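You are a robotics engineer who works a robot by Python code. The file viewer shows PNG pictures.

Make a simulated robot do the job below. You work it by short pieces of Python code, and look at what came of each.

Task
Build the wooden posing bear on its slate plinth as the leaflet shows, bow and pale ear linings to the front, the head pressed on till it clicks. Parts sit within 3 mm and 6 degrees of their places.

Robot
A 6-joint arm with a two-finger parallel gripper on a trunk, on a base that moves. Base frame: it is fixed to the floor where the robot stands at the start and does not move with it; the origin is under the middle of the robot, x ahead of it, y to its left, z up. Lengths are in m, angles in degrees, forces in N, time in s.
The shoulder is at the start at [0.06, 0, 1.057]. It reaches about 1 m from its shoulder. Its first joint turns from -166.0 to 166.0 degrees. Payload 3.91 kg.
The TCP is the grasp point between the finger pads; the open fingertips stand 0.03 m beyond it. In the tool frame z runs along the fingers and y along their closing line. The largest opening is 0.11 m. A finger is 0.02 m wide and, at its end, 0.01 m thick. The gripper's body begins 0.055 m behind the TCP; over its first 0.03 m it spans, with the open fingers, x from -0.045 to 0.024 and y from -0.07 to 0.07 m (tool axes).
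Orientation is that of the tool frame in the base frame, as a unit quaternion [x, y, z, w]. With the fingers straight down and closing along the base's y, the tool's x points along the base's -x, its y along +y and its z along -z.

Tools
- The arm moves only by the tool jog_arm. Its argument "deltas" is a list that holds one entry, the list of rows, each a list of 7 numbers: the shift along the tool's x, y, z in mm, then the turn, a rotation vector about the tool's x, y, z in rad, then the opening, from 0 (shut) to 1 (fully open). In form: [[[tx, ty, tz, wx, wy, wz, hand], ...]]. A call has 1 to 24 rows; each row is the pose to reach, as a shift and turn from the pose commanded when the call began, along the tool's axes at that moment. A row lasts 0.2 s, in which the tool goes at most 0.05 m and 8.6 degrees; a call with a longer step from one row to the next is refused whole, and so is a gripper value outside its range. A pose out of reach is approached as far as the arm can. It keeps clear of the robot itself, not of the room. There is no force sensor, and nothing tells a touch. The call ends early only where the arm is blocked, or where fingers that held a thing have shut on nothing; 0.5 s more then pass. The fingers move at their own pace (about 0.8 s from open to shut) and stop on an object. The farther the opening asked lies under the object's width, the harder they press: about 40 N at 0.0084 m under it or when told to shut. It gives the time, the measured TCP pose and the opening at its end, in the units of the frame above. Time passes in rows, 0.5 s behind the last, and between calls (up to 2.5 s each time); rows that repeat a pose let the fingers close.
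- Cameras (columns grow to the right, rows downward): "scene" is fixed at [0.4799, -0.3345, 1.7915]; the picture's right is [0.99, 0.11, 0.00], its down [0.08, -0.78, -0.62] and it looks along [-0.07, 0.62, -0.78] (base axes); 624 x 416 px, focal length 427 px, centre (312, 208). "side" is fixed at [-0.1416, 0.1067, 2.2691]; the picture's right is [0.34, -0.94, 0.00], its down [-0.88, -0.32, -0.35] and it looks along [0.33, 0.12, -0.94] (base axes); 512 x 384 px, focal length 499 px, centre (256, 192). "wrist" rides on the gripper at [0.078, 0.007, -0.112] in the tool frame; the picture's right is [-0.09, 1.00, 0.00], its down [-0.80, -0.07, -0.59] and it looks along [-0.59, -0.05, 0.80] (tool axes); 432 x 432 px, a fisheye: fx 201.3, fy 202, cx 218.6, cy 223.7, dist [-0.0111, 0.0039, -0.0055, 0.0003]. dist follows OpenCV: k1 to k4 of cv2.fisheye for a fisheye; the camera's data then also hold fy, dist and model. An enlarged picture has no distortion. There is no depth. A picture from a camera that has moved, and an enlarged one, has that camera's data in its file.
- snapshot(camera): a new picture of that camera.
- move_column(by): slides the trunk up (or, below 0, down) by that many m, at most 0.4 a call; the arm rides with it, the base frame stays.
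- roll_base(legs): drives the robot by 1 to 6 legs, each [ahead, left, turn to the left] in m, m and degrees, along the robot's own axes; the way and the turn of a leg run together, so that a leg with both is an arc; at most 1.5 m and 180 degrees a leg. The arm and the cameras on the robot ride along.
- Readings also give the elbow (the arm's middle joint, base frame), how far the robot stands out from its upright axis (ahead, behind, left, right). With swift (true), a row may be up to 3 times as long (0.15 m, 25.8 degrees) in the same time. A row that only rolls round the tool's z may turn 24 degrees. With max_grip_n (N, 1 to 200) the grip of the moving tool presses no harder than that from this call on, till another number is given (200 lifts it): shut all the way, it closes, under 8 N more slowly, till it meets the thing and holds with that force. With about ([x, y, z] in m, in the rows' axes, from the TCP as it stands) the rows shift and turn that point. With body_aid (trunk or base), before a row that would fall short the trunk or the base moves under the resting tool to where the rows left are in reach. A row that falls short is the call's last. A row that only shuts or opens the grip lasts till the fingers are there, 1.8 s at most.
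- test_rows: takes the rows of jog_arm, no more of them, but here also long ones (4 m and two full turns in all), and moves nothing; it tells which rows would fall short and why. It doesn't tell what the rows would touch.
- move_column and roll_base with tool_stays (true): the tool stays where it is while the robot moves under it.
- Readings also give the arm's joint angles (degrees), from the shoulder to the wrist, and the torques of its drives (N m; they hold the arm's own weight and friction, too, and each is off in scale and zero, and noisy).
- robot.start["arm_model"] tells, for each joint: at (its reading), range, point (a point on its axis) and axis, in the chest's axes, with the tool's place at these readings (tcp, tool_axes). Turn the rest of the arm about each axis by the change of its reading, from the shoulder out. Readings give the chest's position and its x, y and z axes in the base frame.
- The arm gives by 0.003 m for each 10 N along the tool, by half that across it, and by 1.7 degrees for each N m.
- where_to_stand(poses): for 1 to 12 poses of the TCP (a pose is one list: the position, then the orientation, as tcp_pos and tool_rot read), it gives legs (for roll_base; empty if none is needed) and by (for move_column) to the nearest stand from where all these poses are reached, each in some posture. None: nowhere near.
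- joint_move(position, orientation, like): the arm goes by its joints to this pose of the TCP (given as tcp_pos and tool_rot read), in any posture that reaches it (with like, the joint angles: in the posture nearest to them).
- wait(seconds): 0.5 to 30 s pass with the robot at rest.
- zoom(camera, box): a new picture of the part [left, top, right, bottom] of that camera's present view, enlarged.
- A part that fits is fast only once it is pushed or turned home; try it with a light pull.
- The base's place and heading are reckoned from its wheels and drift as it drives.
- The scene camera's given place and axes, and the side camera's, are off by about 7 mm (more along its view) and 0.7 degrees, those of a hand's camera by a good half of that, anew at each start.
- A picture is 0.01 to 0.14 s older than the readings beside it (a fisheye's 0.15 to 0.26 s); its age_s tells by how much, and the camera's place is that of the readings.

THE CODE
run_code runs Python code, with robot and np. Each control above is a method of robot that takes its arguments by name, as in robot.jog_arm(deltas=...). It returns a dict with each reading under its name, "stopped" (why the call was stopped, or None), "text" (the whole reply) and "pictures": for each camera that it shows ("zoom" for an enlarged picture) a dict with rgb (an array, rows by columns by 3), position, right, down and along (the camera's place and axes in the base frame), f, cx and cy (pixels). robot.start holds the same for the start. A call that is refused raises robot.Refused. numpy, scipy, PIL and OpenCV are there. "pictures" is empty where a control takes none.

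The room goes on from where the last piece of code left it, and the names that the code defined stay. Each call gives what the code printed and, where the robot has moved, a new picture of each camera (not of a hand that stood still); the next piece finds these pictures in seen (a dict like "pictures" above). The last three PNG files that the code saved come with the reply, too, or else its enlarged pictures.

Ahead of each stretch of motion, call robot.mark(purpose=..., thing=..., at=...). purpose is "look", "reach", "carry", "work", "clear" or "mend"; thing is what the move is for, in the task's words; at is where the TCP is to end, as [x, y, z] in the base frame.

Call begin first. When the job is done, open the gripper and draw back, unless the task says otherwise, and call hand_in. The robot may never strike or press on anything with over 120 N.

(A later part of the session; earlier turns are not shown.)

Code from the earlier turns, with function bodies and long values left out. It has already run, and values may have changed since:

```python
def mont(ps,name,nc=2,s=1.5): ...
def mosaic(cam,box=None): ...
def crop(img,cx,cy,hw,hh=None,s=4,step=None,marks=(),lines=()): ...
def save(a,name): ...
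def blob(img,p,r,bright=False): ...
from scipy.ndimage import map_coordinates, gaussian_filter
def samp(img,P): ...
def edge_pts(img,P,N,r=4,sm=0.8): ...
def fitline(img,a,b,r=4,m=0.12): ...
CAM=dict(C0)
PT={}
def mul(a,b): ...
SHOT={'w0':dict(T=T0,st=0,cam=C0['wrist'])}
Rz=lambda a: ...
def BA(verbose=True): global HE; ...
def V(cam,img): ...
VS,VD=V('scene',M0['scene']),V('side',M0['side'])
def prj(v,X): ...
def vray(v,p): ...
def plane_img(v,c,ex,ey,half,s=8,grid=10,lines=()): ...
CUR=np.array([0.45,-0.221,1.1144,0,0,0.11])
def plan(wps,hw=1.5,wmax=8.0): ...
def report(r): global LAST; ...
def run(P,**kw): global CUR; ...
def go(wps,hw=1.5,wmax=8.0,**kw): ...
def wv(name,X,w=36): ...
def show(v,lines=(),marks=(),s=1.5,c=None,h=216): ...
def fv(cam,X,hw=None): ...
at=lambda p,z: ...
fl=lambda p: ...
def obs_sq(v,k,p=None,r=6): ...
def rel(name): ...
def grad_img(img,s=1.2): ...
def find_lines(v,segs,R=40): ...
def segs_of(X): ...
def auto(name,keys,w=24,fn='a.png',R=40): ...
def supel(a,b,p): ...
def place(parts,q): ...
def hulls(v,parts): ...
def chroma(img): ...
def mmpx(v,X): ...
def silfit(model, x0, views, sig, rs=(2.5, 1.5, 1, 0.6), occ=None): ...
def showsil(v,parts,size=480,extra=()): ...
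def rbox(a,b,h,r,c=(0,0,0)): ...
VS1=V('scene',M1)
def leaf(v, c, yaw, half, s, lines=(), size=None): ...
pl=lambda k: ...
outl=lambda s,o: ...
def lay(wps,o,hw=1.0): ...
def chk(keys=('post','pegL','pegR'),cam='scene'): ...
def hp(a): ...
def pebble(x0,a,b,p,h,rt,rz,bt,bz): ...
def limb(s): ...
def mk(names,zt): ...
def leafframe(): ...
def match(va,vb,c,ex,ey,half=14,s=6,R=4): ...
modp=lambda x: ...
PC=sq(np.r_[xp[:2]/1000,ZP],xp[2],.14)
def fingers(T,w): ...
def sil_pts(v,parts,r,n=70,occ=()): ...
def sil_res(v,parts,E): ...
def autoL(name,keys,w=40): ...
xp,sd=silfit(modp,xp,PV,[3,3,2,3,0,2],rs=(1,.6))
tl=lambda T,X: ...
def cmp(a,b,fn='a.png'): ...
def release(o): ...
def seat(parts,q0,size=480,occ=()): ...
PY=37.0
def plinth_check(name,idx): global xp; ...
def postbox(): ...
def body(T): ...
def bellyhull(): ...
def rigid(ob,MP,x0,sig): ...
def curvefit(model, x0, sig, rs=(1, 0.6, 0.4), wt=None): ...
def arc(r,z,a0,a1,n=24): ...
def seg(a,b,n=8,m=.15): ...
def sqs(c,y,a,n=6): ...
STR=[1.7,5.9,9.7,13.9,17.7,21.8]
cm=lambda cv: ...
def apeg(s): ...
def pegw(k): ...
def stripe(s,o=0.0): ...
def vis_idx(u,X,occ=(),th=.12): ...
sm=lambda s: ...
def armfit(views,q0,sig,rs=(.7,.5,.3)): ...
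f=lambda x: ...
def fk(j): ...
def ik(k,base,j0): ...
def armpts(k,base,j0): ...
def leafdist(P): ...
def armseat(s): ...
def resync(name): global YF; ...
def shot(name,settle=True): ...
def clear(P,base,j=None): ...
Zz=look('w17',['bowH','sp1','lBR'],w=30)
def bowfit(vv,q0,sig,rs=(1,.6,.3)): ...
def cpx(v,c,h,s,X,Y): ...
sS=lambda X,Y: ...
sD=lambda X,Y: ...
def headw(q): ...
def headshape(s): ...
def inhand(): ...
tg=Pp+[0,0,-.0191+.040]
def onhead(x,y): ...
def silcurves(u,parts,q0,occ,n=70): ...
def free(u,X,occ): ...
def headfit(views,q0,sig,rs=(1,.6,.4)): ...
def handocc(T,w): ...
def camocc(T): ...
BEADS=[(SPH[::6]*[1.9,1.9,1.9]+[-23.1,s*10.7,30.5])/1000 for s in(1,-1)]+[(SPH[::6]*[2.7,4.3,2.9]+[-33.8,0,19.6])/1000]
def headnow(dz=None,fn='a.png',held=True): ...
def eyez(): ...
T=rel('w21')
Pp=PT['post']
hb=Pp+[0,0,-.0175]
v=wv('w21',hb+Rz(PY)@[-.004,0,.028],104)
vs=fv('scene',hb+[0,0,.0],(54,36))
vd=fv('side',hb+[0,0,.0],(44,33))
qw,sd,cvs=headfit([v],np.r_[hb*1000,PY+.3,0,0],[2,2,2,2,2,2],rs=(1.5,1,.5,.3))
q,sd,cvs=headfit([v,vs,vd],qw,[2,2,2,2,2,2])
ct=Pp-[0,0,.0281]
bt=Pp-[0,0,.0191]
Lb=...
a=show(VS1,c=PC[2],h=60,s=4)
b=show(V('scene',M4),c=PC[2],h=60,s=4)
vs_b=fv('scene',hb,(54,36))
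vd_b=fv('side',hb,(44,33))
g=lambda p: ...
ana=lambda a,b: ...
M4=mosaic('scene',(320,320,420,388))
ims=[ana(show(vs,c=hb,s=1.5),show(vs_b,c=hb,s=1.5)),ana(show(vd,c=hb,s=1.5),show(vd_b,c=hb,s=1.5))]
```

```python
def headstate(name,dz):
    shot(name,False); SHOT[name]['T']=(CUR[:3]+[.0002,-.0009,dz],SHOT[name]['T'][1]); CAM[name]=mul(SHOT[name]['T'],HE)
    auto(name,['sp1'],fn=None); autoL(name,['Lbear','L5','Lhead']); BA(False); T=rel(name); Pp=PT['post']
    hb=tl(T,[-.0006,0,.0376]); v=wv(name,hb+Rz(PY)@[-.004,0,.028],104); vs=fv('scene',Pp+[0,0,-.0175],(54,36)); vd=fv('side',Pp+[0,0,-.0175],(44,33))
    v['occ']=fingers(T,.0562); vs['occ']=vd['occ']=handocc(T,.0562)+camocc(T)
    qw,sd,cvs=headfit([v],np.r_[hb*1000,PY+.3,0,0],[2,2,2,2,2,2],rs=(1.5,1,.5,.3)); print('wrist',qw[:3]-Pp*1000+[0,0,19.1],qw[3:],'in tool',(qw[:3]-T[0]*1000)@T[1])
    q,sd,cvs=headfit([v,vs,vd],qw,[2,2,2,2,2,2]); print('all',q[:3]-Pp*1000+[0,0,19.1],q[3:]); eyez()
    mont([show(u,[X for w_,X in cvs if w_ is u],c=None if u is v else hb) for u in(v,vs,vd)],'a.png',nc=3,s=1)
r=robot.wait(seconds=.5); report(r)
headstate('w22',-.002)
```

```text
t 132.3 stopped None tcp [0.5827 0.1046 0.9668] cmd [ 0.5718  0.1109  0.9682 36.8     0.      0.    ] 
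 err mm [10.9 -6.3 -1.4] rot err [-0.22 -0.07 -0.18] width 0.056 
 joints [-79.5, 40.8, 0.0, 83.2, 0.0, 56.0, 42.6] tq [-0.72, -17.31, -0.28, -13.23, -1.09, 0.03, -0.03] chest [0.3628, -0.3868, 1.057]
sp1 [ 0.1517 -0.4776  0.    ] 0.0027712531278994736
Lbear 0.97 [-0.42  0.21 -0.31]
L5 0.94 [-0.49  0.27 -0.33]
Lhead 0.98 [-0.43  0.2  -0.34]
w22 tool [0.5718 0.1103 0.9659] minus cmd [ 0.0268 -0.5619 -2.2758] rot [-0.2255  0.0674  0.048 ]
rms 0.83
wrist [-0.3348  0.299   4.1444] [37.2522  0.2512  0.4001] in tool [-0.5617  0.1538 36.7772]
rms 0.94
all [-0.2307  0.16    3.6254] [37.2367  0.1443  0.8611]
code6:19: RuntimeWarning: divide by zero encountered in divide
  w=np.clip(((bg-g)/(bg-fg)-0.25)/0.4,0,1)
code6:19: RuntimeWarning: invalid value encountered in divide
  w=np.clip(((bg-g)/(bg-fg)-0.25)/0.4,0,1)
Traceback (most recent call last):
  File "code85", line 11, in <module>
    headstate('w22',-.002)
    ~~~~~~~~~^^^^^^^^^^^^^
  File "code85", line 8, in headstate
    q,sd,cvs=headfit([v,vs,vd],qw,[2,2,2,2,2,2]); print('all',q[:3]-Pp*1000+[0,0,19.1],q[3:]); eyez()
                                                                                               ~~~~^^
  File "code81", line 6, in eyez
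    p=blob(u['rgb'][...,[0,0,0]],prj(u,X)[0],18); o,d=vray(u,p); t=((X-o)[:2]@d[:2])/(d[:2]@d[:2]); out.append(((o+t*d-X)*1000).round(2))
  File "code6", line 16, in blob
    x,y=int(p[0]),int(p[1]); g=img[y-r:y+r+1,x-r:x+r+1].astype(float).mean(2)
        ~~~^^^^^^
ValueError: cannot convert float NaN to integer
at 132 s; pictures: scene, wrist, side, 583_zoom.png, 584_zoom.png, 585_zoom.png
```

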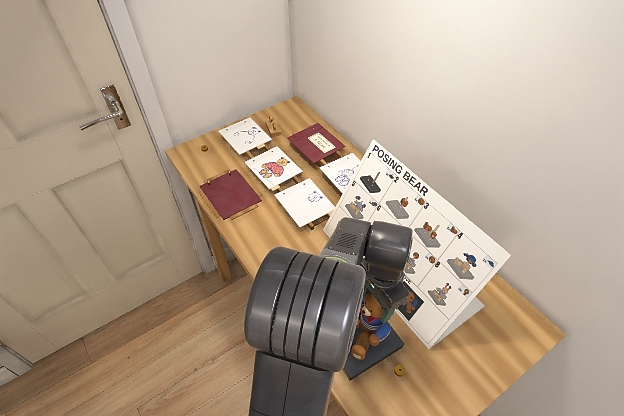

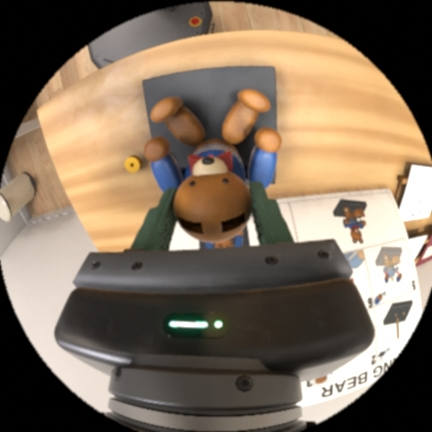

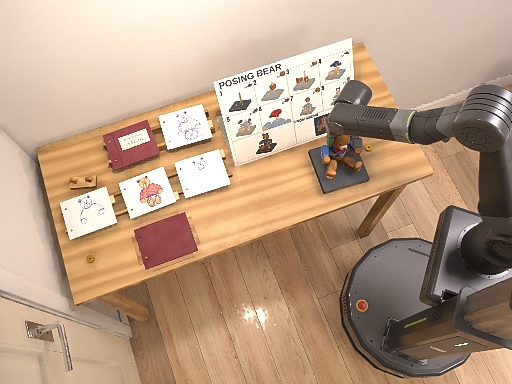

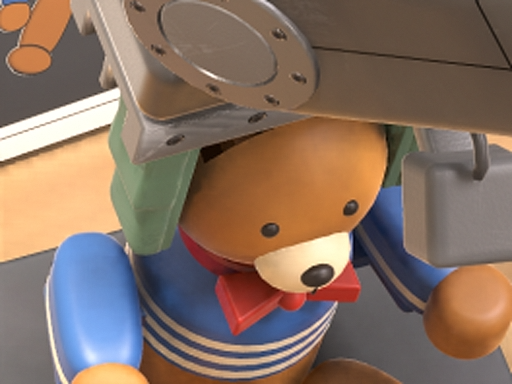

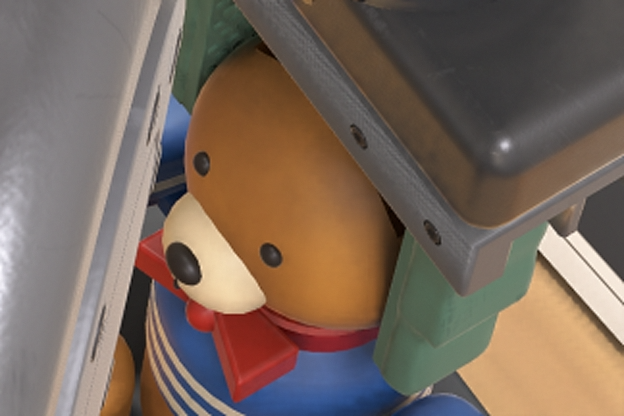

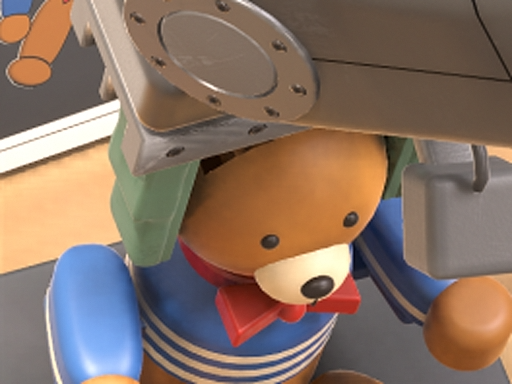

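```python
def eyez(g=None):
    out=[]
    for c,hw in(('scene',(54,36)),('side',(44,33))):
        u=fv(c,Pp+[0,0,-.009],hw); X=Pp+[0,0,-.0191]+Rz(PY)@np.array([-23.1,-10.7 if c=='scene' else 10.7,30.5])/1000
        zz=np.arange(-3,30,.5)/1000 if g is None else (g+np.arange(-6,6,.5))/1000; Pz=prj(u,X+zz[:,None]*[0,0,1]); R_=gaussian_filter(u['rgb'][...,0].astype(np.float32),4)
        p0=Pz[samp(R_,Pz[None])[0].argmin()]
        p=blob(u['rgb'][...,[0,0,0]],p0,18); o,d=vray(u,p); t=((X-o)[:2]@d[:2])/(d[:2]@d[:2]); out.append(((o+t*d-X)*1000).round(2))
    print('eye - seated place',out)
robot.mark(purpose='mend',thing='head of the bear',at=fl(tg))
r=go([dict(d=[0,0,.004],v=2)],hw=1); eyez(7)
ims=[ana(show(vs,c=hb,s=1.5),show(fv('scene',hb,(54,36)),c=hb,s=1.5)),ana(show(vd,c=hb,s=1.5),show(fv('side',hb,(44,33)),c=hb,s=1.5))]; mont(ims,'a.png',s=1)
```

```text
t 133.1 stopped None tcp [0.5831 0.1052 0.9713] cmd [ 0.5718  0.1109  0.9722 36.8     0.      0.    ] 
 err mm [11.3 -5.7 -0.9] rot err [-0.22 -0.07 -0.18] width 0.056 
 joints [-79.5, 40.4, 0.0, 82.9, 0.0, 56.7, 42.5] tq [-0.4, -14.83, -0.44, -11.6, -0.82, 0.09, -0.03] chest [0.3627, -0.3873, 1.0572]
eye - seated place [array([ 0.38, -0.07, 10.15]), array([ 0.  ,  0.15, 10.32])]
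at 133 s; pictures: scene, wrist, side, a.png
```

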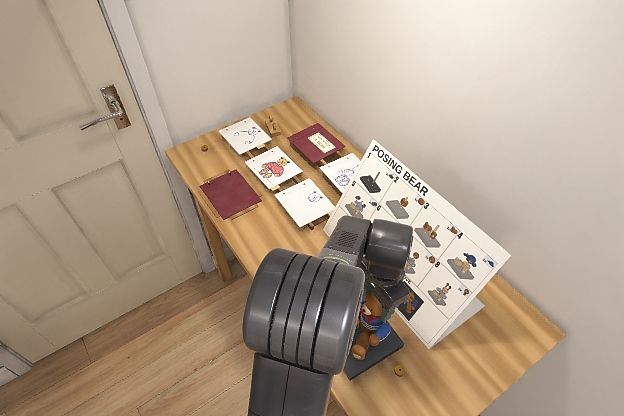

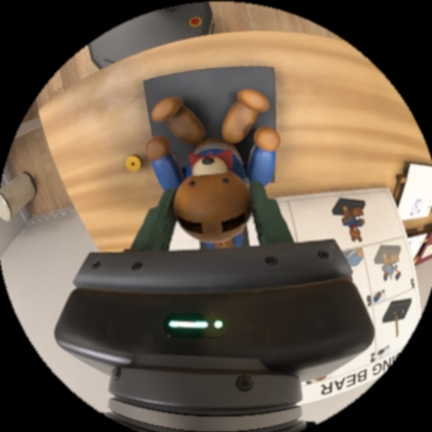

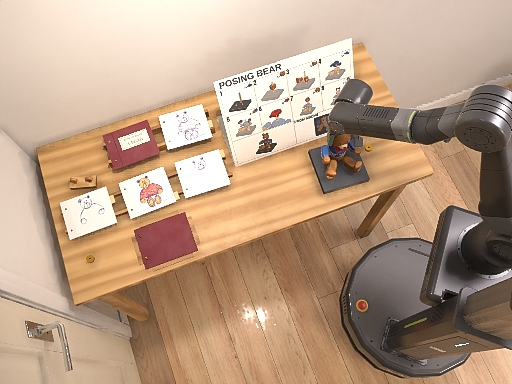

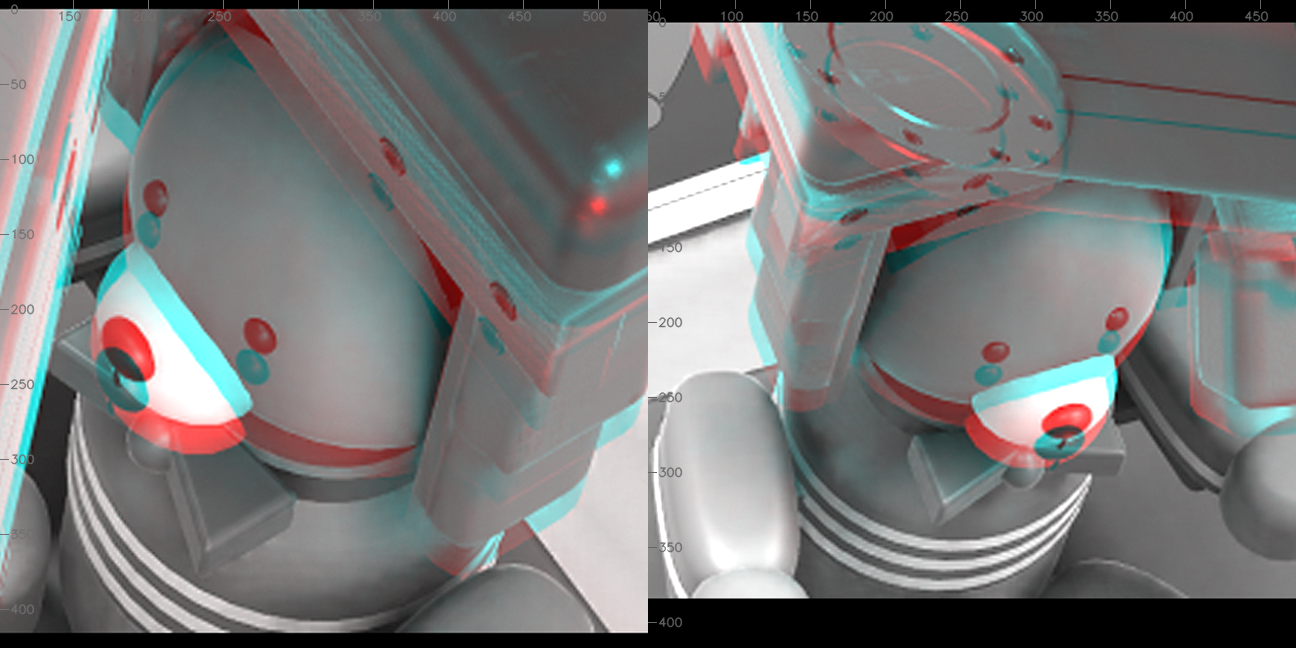

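```python
P=np.vstack([plan([dict(d=[0,0,.012],v=6),dict(n=1),dict(z=.9705,v=4.5),dict(z=.946,v=4)],hw=1)])
r=run(P,max_grip_n=200); eyez(2)
save(show(inhand()),'a.png')
```

```text
t 136.1 stopped None tcp [0.5833 0.1051 0.9599] cmd [ 0.5718  0.1109  0.946  36.8     0.      0.    ] 
 err mm [11.5 -5.8 13.9] rot err [ 0.14 -0.43 -0.08] width 0.056 
 joints [-79.6, 41.7, 0.0, 83.3, -0.3, 54.9, 42.8] tq [-2.09, -2.06, -0.26, 1.06, 1.22, -1.01, -0.02] chest [0.3632, -0.3894, 1.0572]
eye - seated place [array([ 0.29, -0.05,  2.06]), array([0. , 0.1, 2. ])]
at 136 s; pictures: scene, wrist, side, a.png
```

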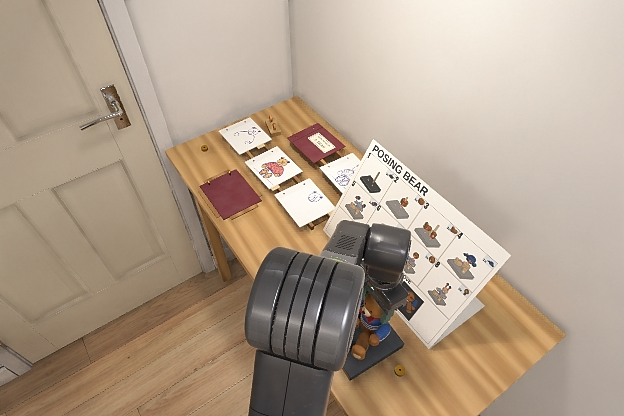

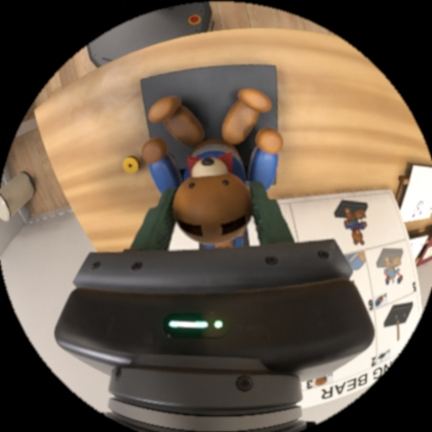

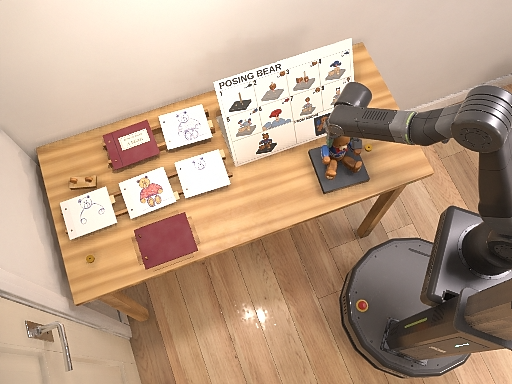

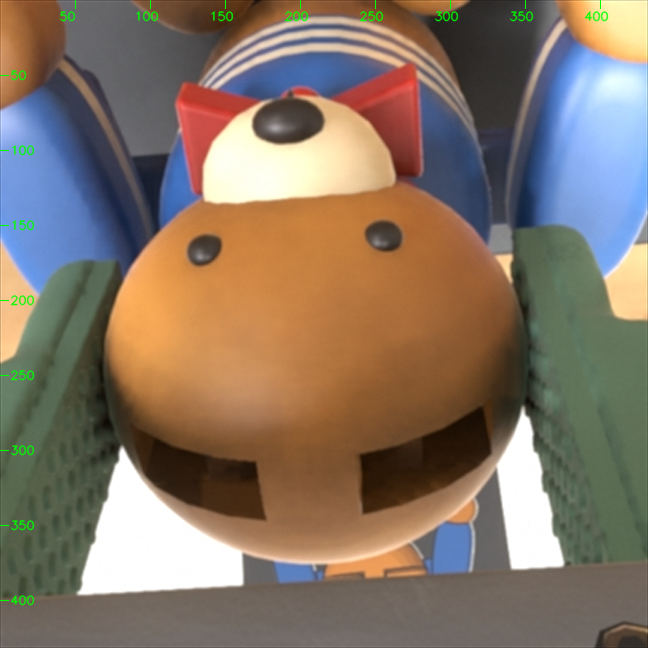

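```python
robot.mark(purpose='work',thing='head of the bear',at=fl(tg))
r=go([dict(z=.9595,v=6),dict(z=.9612,v=1.5)],hw=1); eyez(2)
```

```text
t 137.2 stopped None tcp [0.5835 0.1052 0.9599] cmd [ 0.5718  0.1109  0.9612 36.8     0.      0.    ] 
 err mm [11.7 -5.7 -1.3] rot err [-0.22 -0.07 -0.08] width 0.056 
 joints [-79.5, 41.4, 0.0, 83.3, -0.1, 55.4, 42.6] tq [-0.75, -16.41, -0.25, -11.07, -0.71, -0.18, -0.04] chest [0.3635, -0.388, 1.0562]
eye - seated place [array([ 0.34, -0.06,  2.86]), array([0.  , 0.31, 2.55])]
at 137 s; pictures: scene, wrist, side, 599_zoom.png, 600_zoom.png
```

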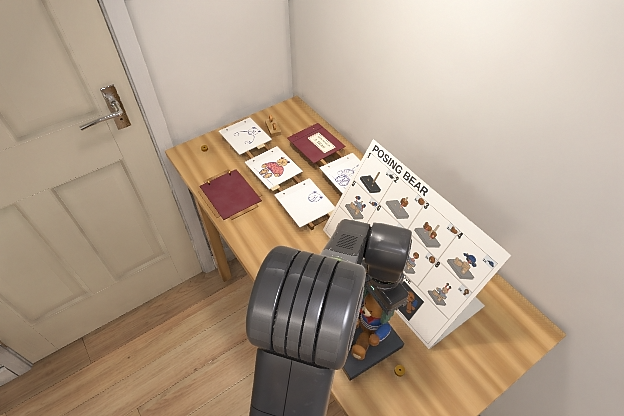

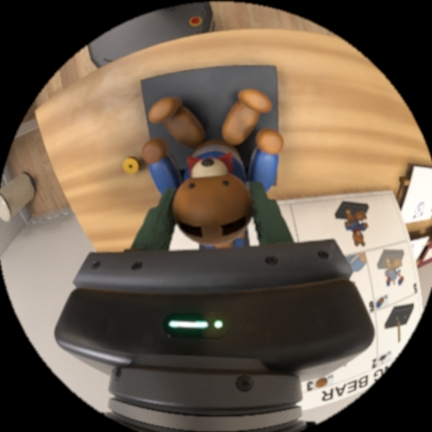

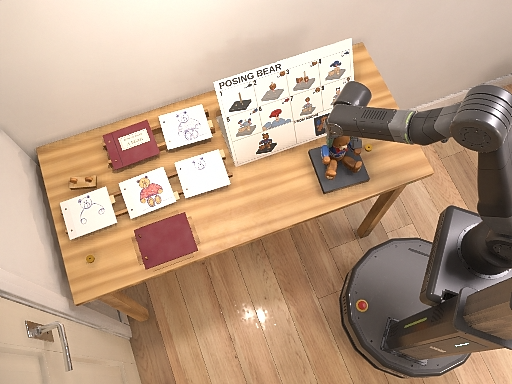

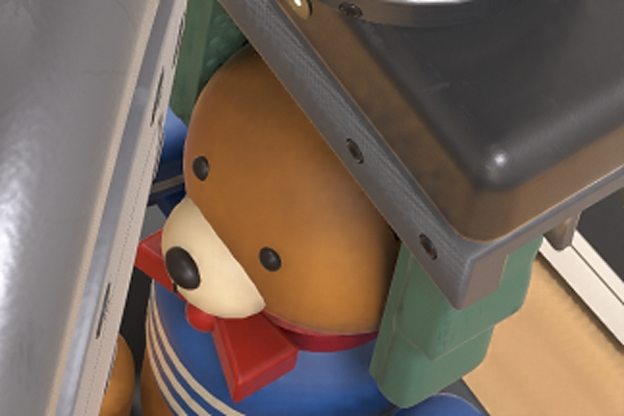

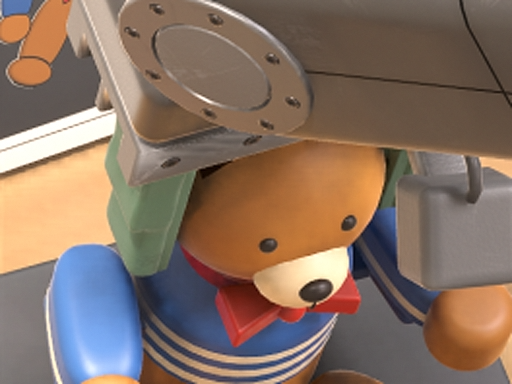

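```python
shot('w23',False); SHOT['w23']['T']=(CUR[:3]+[.0002,-.0007,-.002],SHOT['w23']['T'][1]); CAM['w23']=mul(SHOT['w23']['T'],HE)
auto('w23',['sp1'],fn=None); autoL('w23',['Lbear','L5','Lhead']); BA(False); T=rel('w23')
qc,ex,ey=leafframe(); c0=PT['Lbear']+ey*.011+ex*.001
tiles=[]
for j in(1,-1):
    row=[]
    for i in(-1,1):
        c=c0+ex*.025*i+ey*.025*j; u=wv('w23',c,36); row.append(plane_img(u,c,ex,ey,25,10,0))
    tiles.append(np.hstack(row))
LB=np.vstack(tiles); LB2=plane_img(VS,c0,ex,ey,50,10,0)
save(crop(LB,500,500,500,s=1.5),'a.png'); save(crop(LB2,500,500,500,s=1.),'b.png')
```

```text
sp1 [-0.3915 -0.0464  0.    ] 0.0027533430163604123
Lbear 0.97 [-0.18  0.74  0.61]
L5 0.95 [-0.14  0.91  0.85]
Lhead 0.99 [-0.13  0.77  0.7 ]
w23 tool [0.5719 0.1104 0.9601] minus cmd [ 0.0696 -0.4932 -1.0562] rot [-0.3006 -0.019   0.0764]
at 137 s; pictures: a.png, b.png
```

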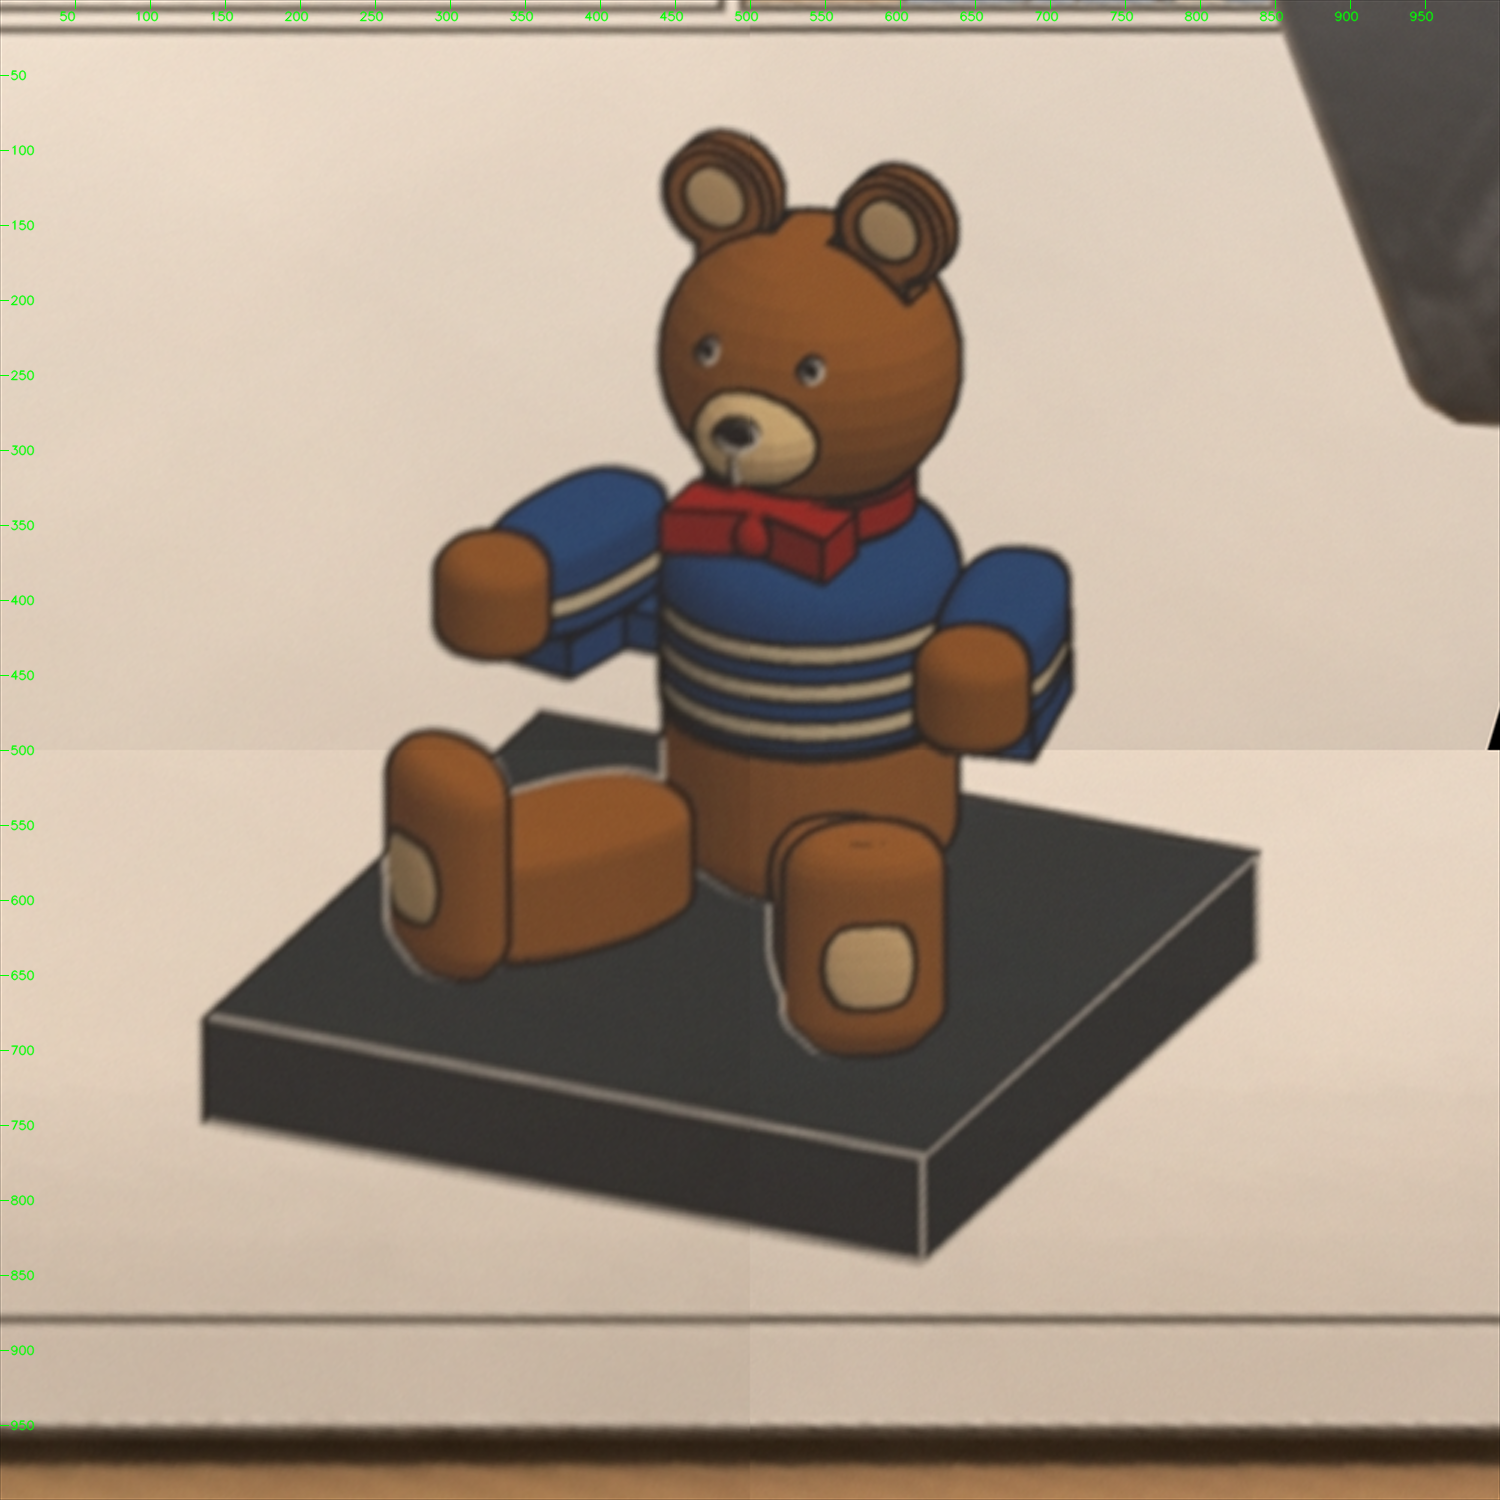

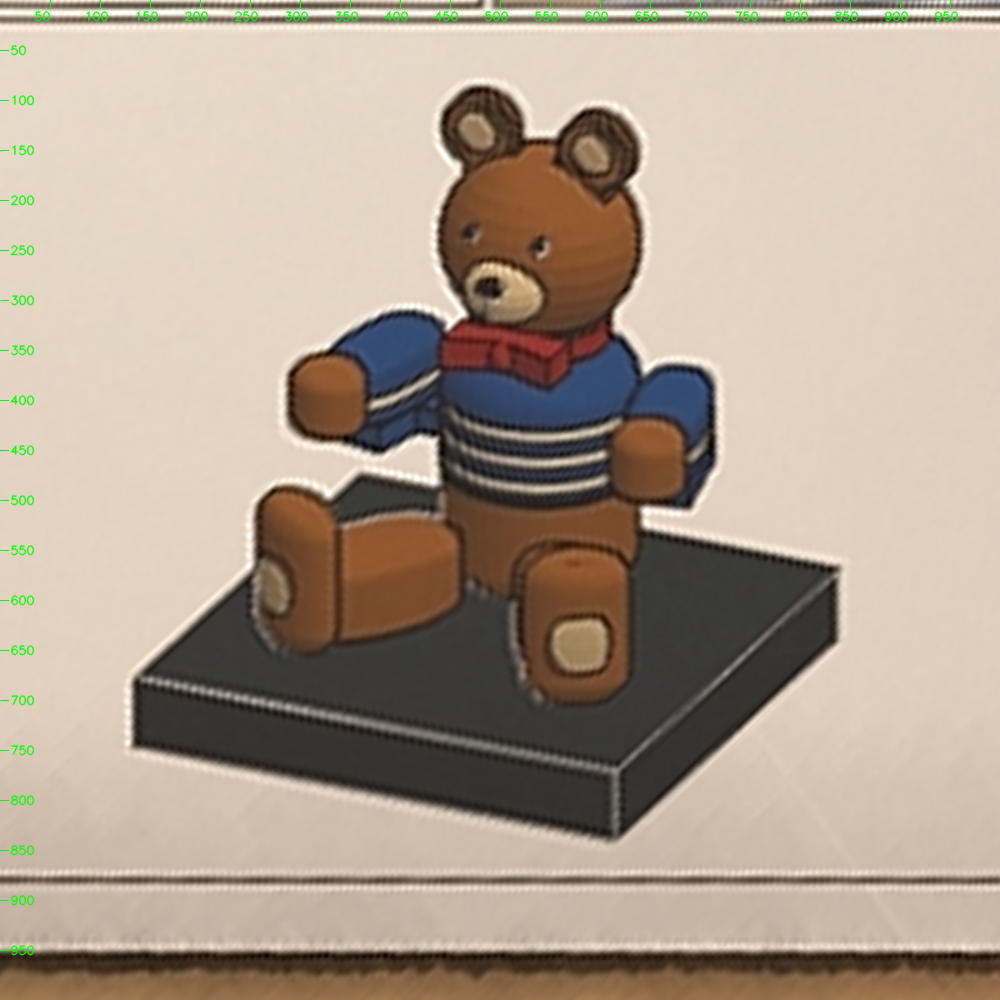

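```python
import inspect
from PIL import Image
Image.fromarray(LB.astype(np.uint8)).save('a.png')
s=robot.snapshot(camera='scene')['pictures']['scene']; Image.fromarray(s['rgb']).resize((1248,832)).save('b.png')
s=robot.snapshot(camera='side')['pictures']['side']; Image.fromarray(s['rgb']).resize((1024,768)).save('c.png')
```

```text
at 137 s; pictures: a.png, b.png, c.png
```

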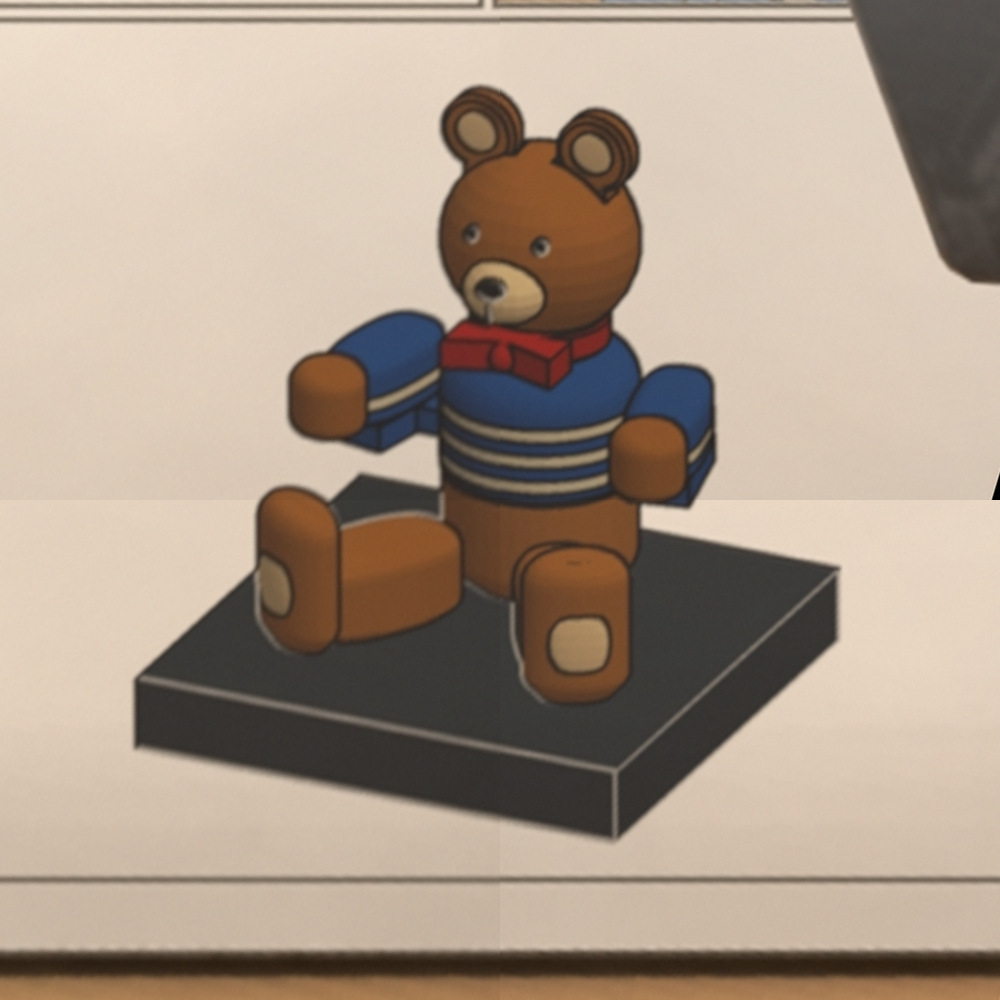

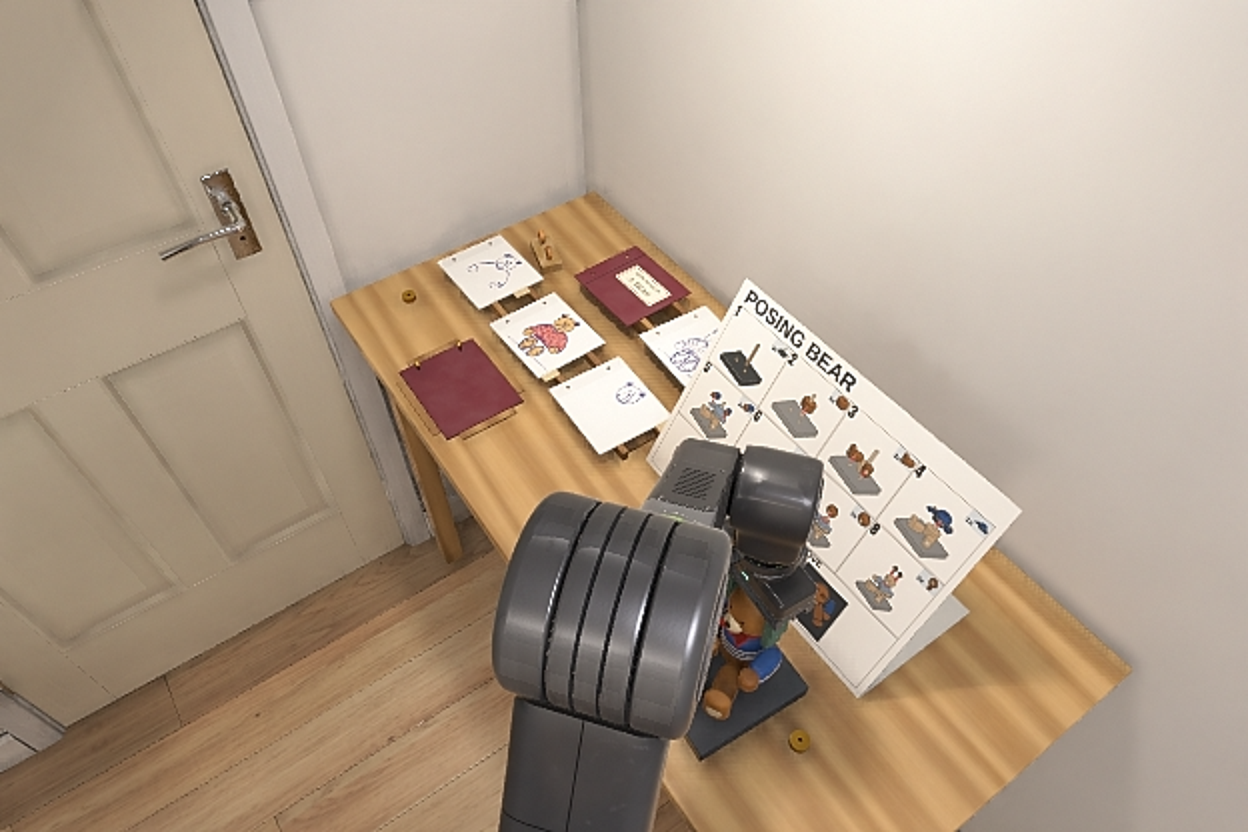

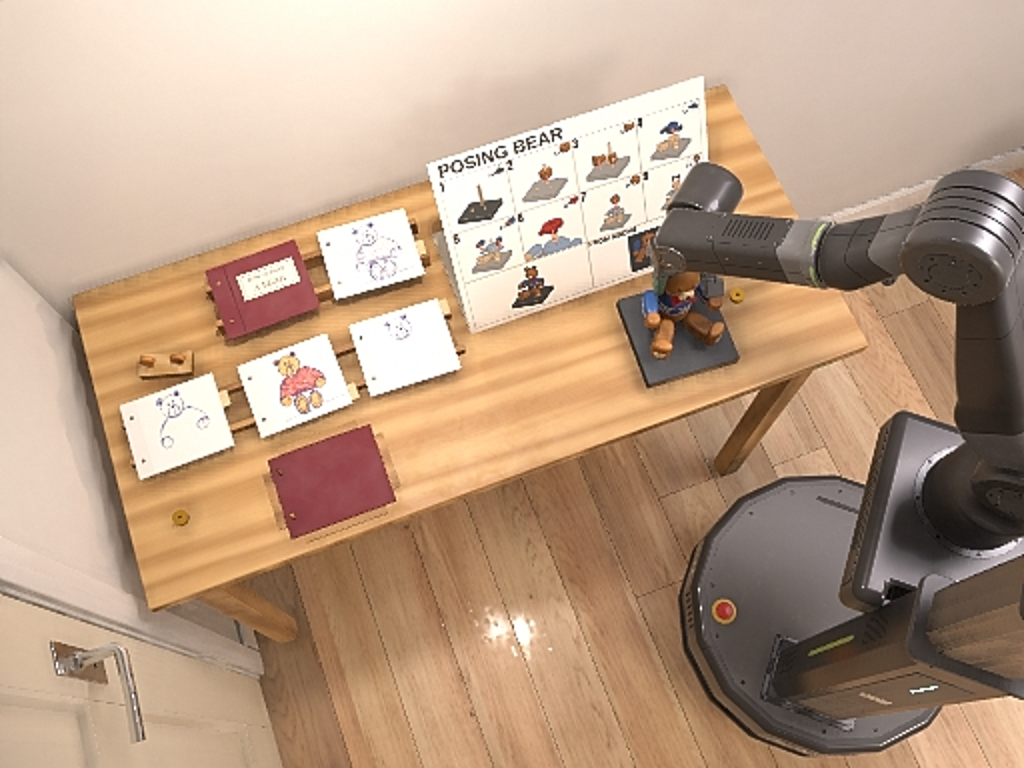

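```python
print(xp,PC, [np.linalg.norm(PC[i]-PC[(i+1)%4]) for i in range(4)])
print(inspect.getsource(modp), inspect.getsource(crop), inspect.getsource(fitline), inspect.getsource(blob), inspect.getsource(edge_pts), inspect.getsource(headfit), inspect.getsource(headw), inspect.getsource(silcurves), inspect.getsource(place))
print(BEADS)
ims=[]
for p in [(135,676),(616,770),(839,568),(361,473),(616,840),(472,234),(541,247),(490,289)]:
    ims.append(crop(LB,p[0],p[1],25,s=8,marks=[np.array(p)]))
mont(ims,'a.png',nc=4,s=1)
```

```text
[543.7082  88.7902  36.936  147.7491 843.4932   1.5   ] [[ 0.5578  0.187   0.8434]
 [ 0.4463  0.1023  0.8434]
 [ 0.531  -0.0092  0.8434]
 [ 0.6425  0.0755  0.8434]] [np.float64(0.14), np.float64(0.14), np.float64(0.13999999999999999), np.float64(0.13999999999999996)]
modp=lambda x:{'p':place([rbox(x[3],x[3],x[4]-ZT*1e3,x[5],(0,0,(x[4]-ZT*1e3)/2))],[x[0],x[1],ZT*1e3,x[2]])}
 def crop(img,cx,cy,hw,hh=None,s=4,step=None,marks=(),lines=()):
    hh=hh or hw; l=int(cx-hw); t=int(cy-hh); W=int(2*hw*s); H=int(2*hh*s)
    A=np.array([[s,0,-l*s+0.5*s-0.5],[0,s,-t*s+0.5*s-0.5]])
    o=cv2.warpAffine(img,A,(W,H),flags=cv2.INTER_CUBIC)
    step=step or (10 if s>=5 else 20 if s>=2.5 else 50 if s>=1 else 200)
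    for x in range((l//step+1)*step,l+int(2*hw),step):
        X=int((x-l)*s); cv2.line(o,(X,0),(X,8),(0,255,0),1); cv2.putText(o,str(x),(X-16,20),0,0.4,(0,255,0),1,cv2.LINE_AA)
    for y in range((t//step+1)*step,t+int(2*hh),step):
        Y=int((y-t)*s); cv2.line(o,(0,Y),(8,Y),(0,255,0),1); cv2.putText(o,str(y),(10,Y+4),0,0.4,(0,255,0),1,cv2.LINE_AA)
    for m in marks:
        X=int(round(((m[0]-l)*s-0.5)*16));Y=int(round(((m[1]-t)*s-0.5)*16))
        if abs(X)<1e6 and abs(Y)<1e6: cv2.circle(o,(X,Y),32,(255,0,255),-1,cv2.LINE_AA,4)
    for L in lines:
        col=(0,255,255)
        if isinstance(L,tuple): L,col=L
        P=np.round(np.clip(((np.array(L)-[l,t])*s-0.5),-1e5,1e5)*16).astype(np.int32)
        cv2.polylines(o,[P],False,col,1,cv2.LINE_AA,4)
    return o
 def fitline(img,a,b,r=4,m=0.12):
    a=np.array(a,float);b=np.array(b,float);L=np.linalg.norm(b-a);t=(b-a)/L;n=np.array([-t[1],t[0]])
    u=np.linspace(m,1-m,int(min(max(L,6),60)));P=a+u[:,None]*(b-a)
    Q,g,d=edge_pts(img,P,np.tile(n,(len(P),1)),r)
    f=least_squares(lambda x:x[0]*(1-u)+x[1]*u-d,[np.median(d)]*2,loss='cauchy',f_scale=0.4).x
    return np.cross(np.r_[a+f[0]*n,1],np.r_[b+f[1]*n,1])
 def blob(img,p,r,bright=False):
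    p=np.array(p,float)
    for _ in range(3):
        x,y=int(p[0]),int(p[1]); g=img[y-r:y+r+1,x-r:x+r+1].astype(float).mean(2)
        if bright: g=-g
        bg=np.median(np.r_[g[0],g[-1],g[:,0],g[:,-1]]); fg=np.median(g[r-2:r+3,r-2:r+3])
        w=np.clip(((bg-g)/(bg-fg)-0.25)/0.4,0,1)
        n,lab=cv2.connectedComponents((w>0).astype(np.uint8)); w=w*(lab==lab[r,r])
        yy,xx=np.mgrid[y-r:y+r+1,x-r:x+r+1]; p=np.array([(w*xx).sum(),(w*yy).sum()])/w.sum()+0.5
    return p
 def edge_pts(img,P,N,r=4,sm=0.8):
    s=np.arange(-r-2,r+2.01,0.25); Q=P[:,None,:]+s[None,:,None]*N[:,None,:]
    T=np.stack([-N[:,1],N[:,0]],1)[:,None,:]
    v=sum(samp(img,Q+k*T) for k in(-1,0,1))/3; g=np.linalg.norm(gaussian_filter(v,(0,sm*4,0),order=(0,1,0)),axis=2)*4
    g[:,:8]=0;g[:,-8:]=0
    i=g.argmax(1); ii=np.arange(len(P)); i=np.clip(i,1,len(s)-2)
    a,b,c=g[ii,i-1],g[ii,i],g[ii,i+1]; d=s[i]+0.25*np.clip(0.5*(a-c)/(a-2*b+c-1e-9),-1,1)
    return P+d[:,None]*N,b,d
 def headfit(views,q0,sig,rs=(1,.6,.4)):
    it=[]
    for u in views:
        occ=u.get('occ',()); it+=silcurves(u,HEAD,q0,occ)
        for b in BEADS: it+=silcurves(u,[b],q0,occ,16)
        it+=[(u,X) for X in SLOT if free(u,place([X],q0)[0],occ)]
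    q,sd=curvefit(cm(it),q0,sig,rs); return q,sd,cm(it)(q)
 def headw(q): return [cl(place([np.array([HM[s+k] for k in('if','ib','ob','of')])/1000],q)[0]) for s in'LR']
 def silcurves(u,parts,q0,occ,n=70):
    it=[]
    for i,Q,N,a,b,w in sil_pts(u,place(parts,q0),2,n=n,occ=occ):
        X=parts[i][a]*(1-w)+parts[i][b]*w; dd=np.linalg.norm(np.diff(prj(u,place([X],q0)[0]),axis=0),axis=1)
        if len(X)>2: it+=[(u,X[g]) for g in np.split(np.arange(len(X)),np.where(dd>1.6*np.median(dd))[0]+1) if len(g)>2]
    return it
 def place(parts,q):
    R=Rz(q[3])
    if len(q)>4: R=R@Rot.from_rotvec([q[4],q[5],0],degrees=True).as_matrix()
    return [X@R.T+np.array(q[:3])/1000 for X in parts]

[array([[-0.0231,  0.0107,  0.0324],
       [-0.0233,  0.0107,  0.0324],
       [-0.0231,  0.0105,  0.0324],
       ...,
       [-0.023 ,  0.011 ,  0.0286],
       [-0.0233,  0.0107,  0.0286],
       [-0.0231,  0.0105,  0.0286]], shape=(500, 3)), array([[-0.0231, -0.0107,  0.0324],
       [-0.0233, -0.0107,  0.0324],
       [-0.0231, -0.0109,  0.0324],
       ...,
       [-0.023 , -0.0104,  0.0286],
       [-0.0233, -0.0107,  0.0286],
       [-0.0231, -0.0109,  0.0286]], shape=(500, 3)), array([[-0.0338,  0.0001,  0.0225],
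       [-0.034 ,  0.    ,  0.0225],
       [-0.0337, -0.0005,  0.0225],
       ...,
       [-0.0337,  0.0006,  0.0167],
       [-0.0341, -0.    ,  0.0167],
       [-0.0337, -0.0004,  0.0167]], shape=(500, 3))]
at 137 s; pictures: a.png
```

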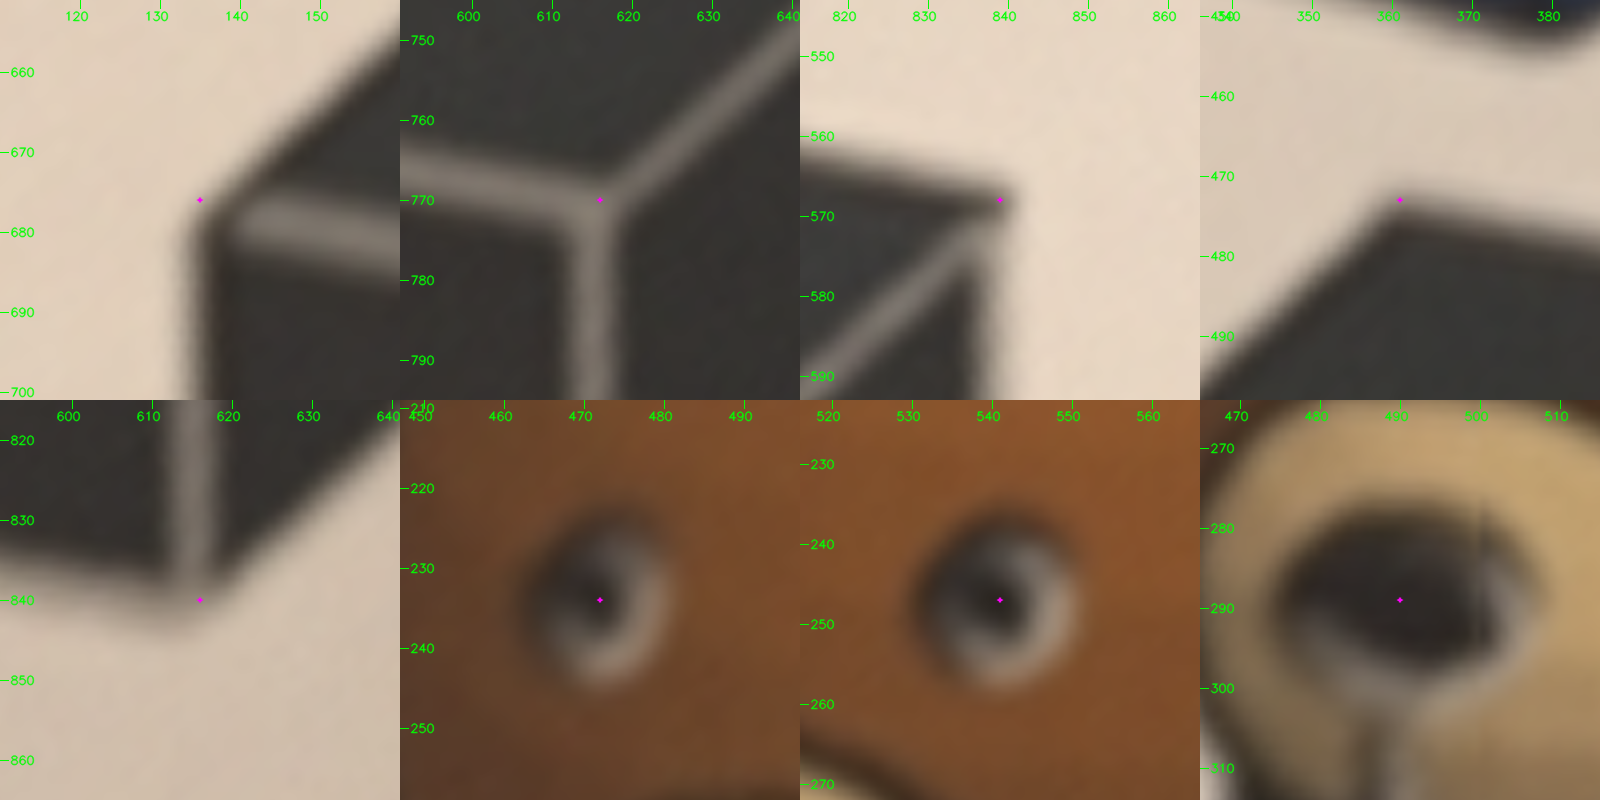

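```python
robot.mark(purpose="clear",thing="head",at=[0.5718,0.1109,0.958])
go([dict(z=0.958,v=4)],hw=0.5)
eyez(2)
release(0.074)
eyez(2)
mont([fv('scene',Pp,(78,52))],'a.png',nc=1,s=1.5)
mont([fv('side',Pp,(64,48))],'b.png',nc=1,s=1.5)
```

```text
t 137.8 stopped None tcp [0.5835 0.1052 0.9599] cmd [ 0.5718  0.1109  0.958  36.8     0.      0.    ] 
 err mm [11.7 -5.7  1.9] rot err [-0.07 -0.14 -0.08] width 0.056 
 joints [-79.5, 41.5, 0.0, 83.3, -0.1, 55.2, 42.6] tq [-0.69, -12.11, -0.29, -8.46, -0.48, -0.28, -0.06] chest [0.3633, -0.3883, 1.0567]
eye - seated place [array([ 0.37, -0.06,  2.69]), array([0.  , 0.25, 2.52])]
t 138.6 stopped None tcp [0.5843 0.1047 0.9582] cmd [ 0.5718  0.1109  0.958  36.8     0.      0.074 ] 
 err mm [12.5 -6.2  0.2] rot err [-0.22 -0.07 -0.08] width 0.0741 
 joints [-79.5, 41.7, 0.0, 83.5, -0.1, 55.0, 42.6] tq [-1.1, -14.59, -0.36, -9.28, -0.63, -0.05, -0.02] chest [0.3635, -0.3881, 1.0565]
eye - seated place [array([ 0.35, -0.06,  2.63]), array([0.  , 0.23, 2.46])]
at 139 s; pictures: scene, wrist, side, a.png, b.png
```

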